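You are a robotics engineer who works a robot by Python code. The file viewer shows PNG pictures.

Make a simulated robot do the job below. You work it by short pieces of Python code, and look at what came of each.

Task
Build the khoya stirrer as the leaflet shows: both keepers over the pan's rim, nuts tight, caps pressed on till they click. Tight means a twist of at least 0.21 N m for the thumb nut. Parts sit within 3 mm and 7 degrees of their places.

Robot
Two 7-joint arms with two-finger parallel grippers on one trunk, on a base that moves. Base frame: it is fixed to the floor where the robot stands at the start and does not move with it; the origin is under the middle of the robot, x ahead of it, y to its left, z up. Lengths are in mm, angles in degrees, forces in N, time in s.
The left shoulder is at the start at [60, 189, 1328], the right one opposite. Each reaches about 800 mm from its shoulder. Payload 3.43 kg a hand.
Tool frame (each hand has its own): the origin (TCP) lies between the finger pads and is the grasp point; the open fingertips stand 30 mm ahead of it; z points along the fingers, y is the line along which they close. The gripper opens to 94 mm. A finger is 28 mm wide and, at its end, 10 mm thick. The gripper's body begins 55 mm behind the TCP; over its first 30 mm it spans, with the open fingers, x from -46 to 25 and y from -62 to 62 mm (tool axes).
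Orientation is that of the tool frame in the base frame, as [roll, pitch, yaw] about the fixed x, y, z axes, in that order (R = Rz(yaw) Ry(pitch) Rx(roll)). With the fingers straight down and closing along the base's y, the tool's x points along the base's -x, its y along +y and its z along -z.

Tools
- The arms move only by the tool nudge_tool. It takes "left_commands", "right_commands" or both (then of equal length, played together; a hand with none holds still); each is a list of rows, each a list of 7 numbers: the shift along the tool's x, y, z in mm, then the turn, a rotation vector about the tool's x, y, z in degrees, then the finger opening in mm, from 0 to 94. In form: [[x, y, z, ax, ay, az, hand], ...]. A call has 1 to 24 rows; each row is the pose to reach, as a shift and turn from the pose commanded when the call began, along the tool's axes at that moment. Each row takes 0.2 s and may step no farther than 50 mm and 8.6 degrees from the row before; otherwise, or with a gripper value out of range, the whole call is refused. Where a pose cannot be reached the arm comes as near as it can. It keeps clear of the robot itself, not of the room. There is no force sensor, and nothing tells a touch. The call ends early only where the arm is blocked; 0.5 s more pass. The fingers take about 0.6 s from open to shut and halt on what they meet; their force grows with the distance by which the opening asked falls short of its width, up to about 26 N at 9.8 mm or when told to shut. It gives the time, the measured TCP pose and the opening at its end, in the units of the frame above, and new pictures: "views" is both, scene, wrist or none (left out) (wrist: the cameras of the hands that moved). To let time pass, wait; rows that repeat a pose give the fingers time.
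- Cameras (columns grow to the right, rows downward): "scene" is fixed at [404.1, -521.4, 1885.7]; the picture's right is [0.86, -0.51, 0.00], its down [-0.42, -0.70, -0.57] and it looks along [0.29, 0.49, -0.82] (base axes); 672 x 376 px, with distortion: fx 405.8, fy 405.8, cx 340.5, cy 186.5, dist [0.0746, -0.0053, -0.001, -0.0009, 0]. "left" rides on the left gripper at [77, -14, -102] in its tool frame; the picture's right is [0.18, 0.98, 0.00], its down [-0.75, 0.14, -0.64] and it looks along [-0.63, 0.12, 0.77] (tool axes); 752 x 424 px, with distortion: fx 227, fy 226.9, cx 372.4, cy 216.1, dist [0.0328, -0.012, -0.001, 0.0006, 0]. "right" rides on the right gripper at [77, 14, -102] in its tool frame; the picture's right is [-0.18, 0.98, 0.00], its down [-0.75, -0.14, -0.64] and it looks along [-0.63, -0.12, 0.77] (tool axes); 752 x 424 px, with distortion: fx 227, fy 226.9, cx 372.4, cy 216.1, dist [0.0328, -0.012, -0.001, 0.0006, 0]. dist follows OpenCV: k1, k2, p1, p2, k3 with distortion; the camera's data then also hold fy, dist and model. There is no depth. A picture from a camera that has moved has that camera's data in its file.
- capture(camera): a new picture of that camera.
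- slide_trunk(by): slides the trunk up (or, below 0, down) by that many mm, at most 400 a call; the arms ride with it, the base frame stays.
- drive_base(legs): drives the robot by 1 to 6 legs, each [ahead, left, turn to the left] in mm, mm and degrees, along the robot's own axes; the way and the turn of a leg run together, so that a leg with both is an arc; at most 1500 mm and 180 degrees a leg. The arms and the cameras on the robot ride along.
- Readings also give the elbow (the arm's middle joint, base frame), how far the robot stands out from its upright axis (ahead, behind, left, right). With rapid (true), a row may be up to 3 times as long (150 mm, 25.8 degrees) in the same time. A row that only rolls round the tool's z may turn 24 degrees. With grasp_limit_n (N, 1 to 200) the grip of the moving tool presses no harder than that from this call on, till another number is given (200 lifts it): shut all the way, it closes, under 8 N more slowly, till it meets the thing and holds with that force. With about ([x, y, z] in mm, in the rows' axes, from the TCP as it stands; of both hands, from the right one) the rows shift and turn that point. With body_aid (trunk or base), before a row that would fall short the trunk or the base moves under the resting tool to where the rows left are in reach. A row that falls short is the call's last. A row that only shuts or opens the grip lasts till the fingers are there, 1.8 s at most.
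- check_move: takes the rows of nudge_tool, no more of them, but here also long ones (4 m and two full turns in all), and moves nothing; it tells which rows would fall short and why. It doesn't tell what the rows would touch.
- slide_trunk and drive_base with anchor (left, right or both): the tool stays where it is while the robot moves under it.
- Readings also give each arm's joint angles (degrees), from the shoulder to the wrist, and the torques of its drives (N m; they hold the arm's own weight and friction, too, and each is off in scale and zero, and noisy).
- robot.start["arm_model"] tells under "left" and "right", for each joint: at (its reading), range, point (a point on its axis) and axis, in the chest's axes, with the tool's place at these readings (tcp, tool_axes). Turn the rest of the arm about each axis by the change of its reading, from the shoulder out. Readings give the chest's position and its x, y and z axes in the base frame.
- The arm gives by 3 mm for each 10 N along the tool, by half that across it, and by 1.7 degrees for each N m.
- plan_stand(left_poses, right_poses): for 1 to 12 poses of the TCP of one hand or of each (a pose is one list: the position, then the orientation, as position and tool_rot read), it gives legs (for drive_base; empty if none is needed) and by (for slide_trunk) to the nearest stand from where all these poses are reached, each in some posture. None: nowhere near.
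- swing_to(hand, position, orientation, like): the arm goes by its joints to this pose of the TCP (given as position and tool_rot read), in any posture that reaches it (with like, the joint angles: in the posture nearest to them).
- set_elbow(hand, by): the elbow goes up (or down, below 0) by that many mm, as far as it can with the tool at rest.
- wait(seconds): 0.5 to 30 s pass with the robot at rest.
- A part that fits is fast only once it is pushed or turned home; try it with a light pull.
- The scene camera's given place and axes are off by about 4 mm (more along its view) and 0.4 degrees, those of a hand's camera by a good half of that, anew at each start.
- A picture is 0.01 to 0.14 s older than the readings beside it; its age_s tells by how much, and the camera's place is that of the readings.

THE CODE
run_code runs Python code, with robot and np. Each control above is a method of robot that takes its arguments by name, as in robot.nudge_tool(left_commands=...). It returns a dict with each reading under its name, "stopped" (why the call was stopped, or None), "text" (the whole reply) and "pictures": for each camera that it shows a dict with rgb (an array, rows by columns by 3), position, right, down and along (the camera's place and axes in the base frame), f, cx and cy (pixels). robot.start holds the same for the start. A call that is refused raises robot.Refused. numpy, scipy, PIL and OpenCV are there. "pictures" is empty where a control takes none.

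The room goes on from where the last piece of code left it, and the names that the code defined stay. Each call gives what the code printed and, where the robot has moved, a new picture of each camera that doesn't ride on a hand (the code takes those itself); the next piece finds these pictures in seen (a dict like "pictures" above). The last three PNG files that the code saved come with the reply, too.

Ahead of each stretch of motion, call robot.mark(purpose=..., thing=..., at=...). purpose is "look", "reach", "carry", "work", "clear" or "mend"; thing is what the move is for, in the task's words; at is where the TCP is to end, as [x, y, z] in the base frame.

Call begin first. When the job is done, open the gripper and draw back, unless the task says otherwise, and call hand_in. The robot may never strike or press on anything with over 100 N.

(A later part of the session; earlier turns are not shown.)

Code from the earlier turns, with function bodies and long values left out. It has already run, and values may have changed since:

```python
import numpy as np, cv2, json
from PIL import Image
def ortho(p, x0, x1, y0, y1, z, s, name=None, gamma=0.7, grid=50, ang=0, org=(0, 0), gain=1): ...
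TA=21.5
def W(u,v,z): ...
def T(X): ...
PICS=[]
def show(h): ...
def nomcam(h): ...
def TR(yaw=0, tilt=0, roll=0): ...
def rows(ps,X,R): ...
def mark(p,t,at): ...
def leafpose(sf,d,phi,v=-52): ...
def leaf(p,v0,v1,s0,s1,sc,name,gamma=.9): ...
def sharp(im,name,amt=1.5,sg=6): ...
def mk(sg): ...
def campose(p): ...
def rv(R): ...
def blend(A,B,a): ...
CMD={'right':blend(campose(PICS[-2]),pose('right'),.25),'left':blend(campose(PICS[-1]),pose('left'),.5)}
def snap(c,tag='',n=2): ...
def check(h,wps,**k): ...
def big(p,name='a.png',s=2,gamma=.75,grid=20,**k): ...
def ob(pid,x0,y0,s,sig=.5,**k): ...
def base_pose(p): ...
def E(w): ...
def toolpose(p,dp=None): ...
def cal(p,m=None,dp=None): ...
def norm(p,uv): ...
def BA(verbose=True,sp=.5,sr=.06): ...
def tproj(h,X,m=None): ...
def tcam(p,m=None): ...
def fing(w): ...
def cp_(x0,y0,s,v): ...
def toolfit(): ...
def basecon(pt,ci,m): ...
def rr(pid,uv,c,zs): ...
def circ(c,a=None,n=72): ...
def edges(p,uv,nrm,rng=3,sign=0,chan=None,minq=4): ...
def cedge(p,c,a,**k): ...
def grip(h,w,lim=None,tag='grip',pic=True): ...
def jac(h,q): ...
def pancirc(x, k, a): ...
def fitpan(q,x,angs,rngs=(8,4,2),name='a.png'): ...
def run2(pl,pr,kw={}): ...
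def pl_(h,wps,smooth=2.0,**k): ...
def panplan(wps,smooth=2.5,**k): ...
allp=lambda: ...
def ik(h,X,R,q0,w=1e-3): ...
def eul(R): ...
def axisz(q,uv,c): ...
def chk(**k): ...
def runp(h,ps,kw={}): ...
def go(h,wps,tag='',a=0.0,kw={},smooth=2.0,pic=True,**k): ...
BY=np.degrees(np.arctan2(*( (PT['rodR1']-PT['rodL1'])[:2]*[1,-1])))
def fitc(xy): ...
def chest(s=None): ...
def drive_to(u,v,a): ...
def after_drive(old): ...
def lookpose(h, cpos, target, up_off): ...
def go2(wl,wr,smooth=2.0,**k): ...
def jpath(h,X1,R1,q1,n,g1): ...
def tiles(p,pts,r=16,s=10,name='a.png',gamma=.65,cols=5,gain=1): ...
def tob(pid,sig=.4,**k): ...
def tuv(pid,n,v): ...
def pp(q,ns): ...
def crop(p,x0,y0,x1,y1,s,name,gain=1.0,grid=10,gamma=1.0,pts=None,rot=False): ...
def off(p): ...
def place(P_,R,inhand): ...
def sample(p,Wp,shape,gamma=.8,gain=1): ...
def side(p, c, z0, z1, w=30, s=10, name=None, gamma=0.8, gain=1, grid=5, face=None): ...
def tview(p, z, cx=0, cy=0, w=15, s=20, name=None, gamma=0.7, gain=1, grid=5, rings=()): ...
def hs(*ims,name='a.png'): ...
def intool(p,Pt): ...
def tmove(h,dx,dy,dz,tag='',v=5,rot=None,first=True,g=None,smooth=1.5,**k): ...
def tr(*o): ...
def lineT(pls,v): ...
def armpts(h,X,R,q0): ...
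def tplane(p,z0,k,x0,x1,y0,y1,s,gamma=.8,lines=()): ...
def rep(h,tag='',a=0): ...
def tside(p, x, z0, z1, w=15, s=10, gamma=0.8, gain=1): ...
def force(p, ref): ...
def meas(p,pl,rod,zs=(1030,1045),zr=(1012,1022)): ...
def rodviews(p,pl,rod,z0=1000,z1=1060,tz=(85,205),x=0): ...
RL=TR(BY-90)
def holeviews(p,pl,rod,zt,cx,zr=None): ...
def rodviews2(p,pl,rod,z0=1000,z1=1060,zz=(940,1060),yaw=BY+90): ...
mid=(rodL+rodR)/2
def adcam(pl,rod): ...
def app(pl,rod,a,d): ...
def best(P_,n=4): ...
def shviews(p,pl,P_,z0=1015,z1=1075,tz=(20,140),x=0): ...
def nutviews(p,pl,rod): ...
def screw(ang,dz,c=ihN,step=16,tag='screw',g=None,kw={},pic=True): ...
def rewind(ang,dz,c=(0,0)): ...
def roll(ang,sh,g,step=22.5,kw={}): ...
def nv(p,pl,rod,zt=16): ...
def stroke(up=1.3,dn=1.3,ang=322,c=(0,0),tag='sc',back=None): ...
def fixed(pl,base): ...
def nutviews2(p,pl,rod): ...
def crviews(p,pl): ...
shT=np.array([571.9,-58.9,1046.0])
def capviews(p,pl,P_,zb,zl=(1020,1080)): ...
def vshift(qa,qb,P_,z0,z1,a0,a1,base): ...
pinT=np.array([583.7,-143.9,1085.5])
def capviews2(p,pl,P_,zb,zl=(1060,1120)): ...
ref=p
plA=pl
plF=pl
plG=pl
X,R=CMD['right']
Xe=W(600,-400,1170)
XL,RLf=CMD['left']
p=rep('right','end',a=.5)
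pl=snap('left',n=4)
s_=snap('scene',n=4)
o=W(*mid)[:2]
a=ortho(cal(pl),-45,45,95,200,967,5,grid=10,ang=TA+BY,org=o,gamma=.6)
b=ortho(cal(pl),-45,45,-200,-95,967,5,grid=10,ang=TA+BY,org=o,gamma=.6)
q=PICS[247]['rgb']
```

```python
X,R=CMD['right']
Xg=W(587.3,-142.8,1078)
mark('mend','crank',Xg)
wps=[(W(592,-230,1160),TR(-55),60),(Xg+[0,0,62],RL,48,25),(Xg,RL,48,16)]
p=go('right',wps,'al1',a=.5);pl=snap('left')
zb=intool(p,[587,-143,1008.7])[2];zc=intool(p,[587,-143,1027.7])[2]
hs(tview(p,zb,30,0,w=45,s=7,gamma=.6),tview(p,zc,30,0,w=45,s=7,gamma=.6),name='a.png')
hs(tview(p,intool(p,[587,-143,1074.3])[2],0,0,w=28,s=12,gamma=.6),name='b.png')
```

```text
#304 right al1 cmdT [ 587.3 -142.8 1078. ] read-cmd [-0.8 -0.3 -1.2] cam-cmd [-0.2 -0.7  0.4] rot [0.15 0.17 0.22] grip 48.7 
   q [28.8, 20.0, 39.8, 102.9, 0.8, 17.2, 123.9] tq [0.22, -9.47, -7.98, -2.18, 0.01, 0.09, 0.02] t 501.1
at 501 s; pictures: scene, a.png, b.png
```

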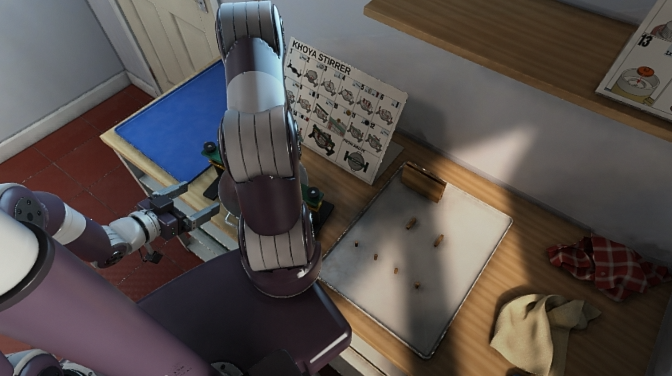

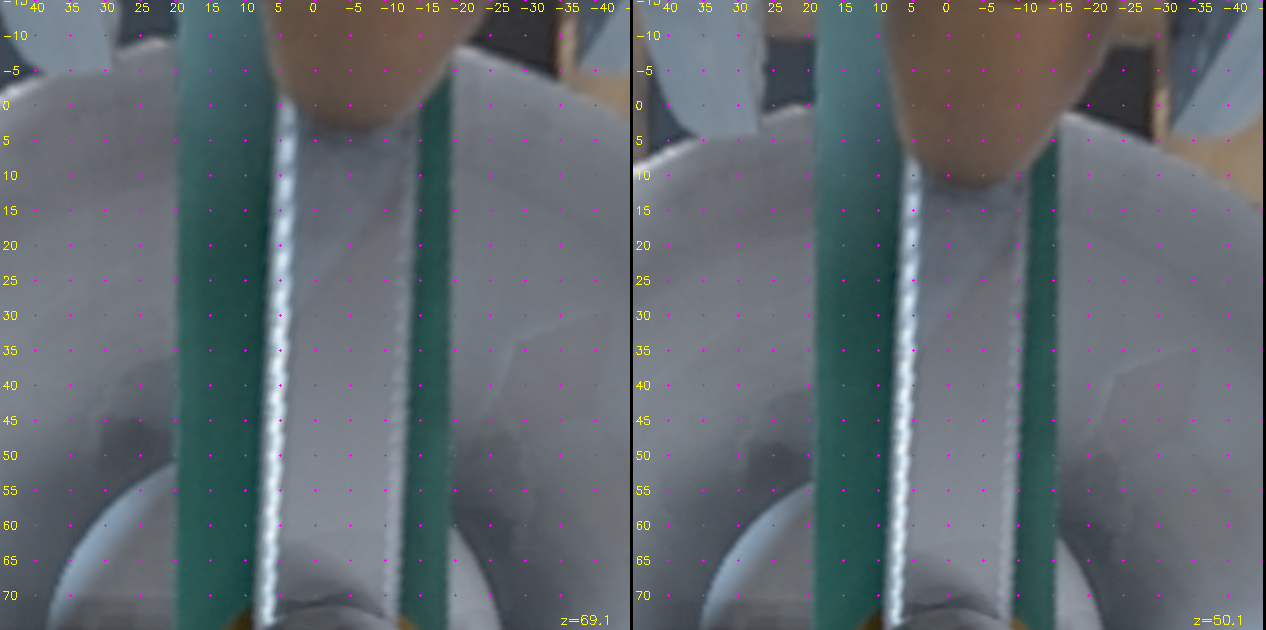

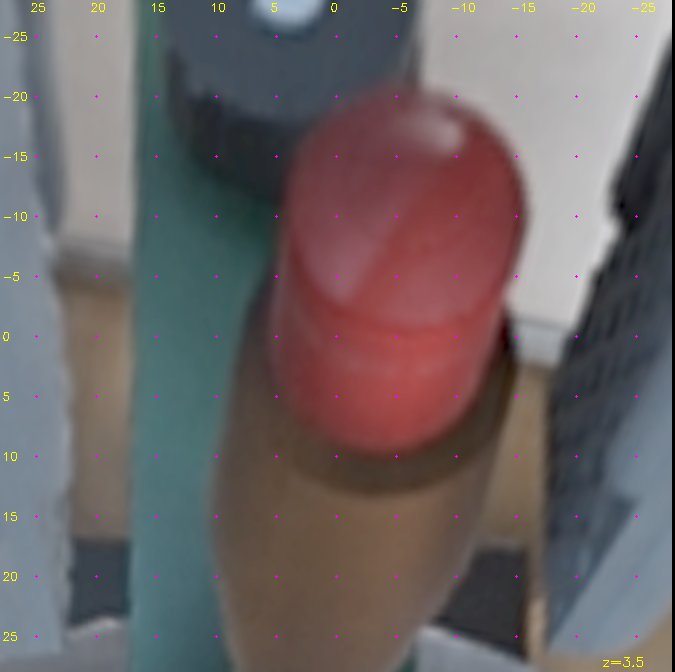

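```python
p=grip('right',0,lim=6);pl=snap('left')
zb=intool(p,[587,-143,1008.7])[2];zc=intool(p,[587,-143,1027.7])[2]
hs(tview(p,zb,30,0,w=45,s=7,gamma=.6),tview(p,zc,30,0,w=45,s=7,gamma=.6),name='a.png')
```

```text
#306 grip grip 27.4 read-cmd [-0.2  0.1 -0.9] cam-cmd [ 1.5 -0.7  1.7] tq [0.05, -9.6, -7.48, -2.12, 0.04, 0.03, 0.0] t 502.8
at 503 s; pictures: scene, a.png
```

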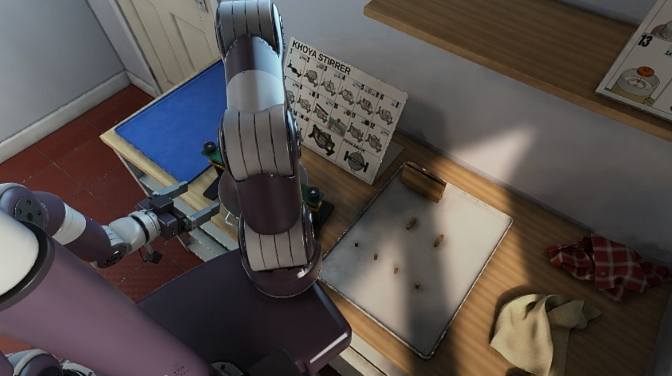

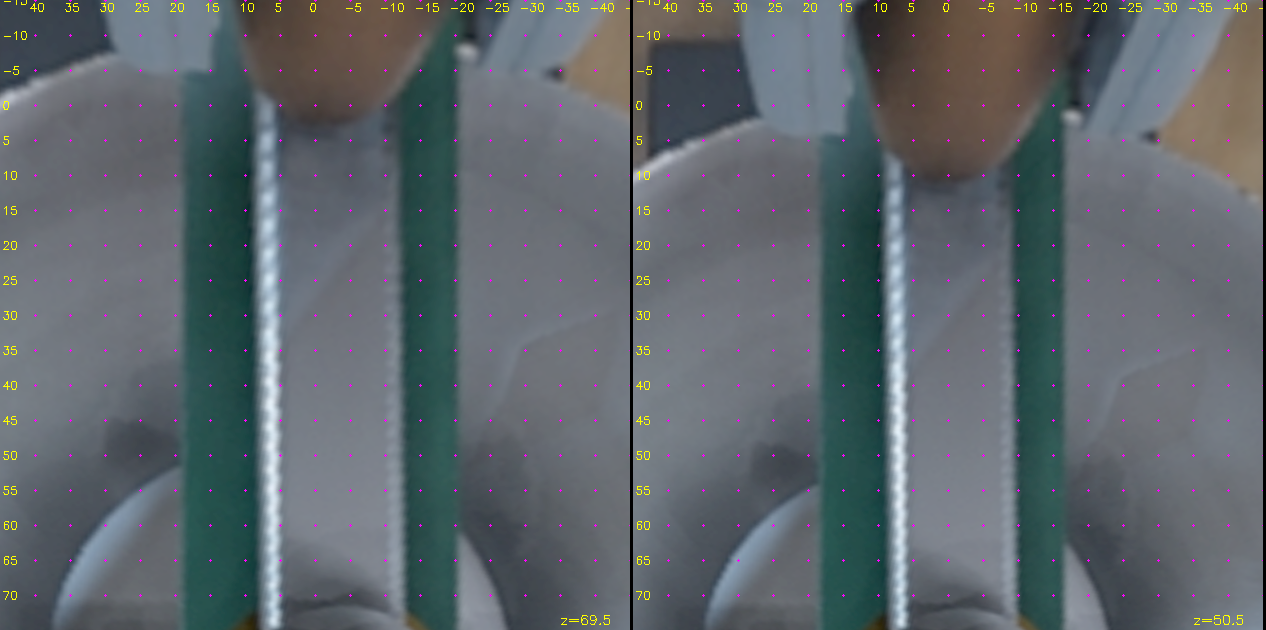

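```python
X,R=CMD['right']
Xe=W(670,-470,1075)
mark('clear','crank',Xe)
grip('right',48,lim=200,pic=False)
p=go('right',[(X+[0,0,62],R,55),(W(610,-260,1145),R,94),(Xe,R,94)],'end2',a=.5)
pl=snap('left',n=4);s_=snap('scene',n=4)
side(cal(pl),np.array([572.35,-57.9]),900,1105,w=215,s=3.4,face=BY+90,name='a.png',gamma=.7,grid=25)
Image.fromarray(s_['rgb'][110:270,170:370]).resize((1100,880),Image.BICUBIC).save('b.png')
```

```text
#308 right end2 cmdT [ 670. -470. 1075.] read-cmd [-0.3  0.3 -2.6] cam-cmd [-0.6 -0.5 -1.7] rot [ 0.07 -0.11 -0.06] grip 94.0 
   q [91.3, 21.5, 38.6, 103.5, 0.5, 16.2, 62.0] tq [-0.35, -9.61, -7.62, -2.16, -0.01, 0.1, 0.09] t 507.0
at 507 s; pictures: scene, a.png, b.png
```

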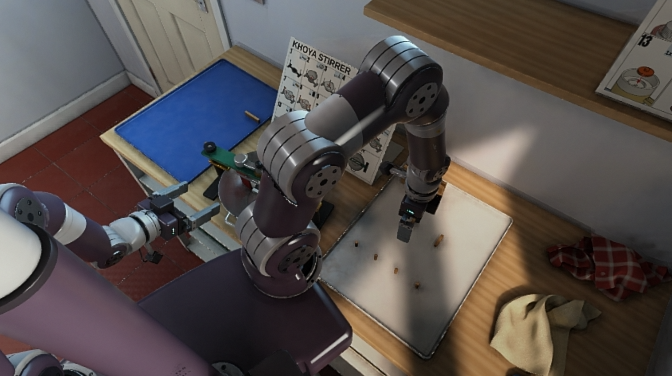

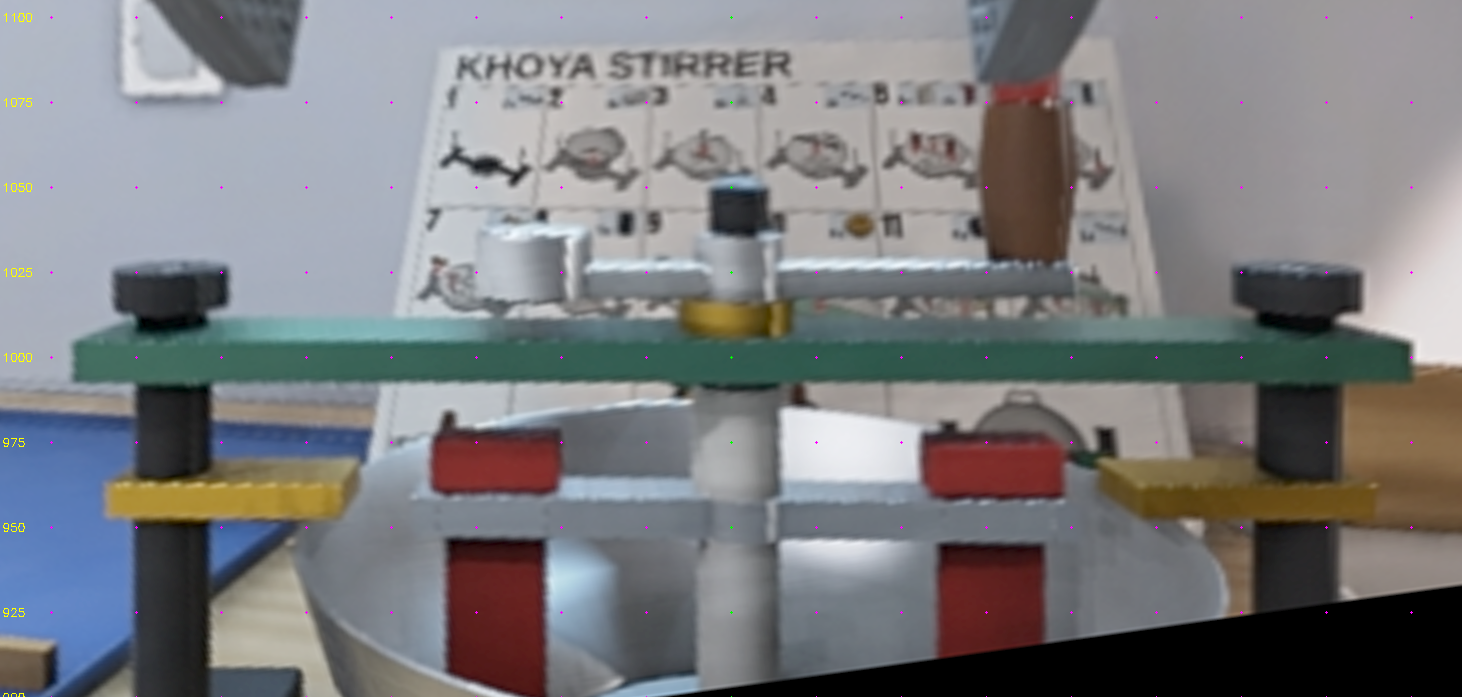

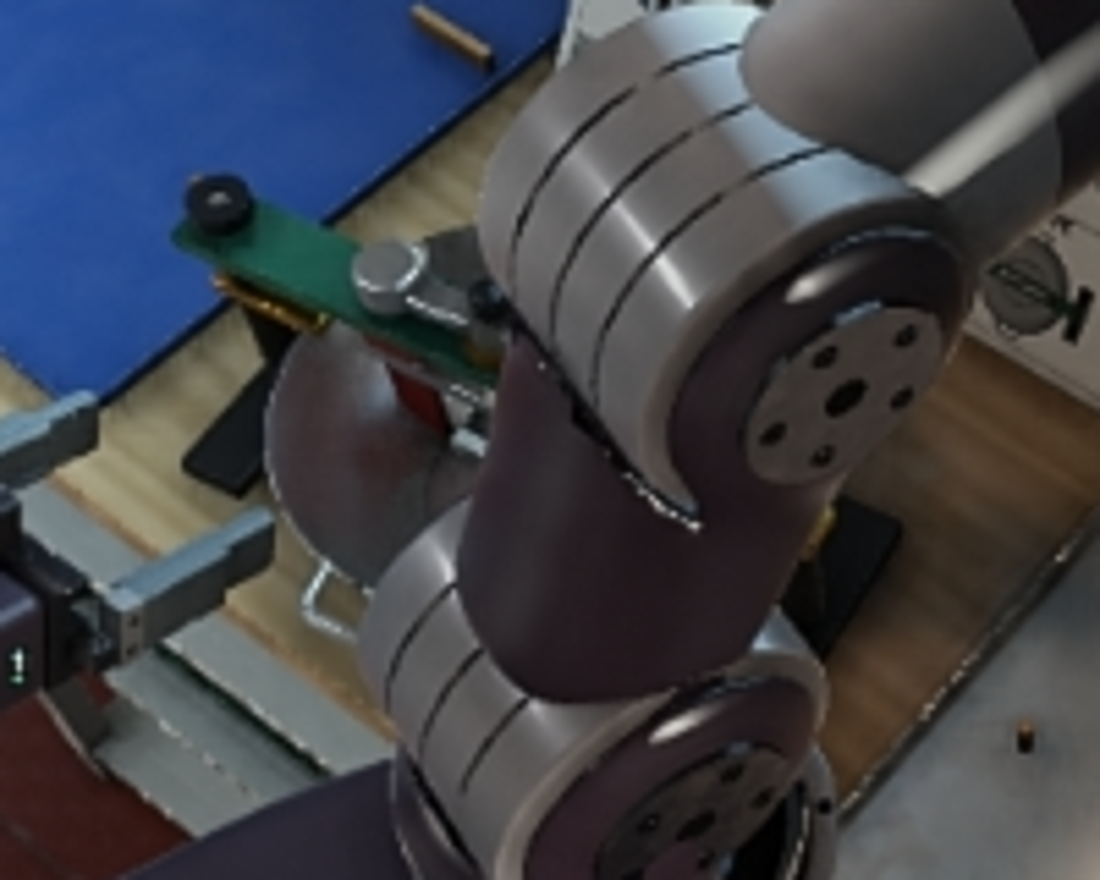

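Request:
hand_in()

```text
Handed in.
```

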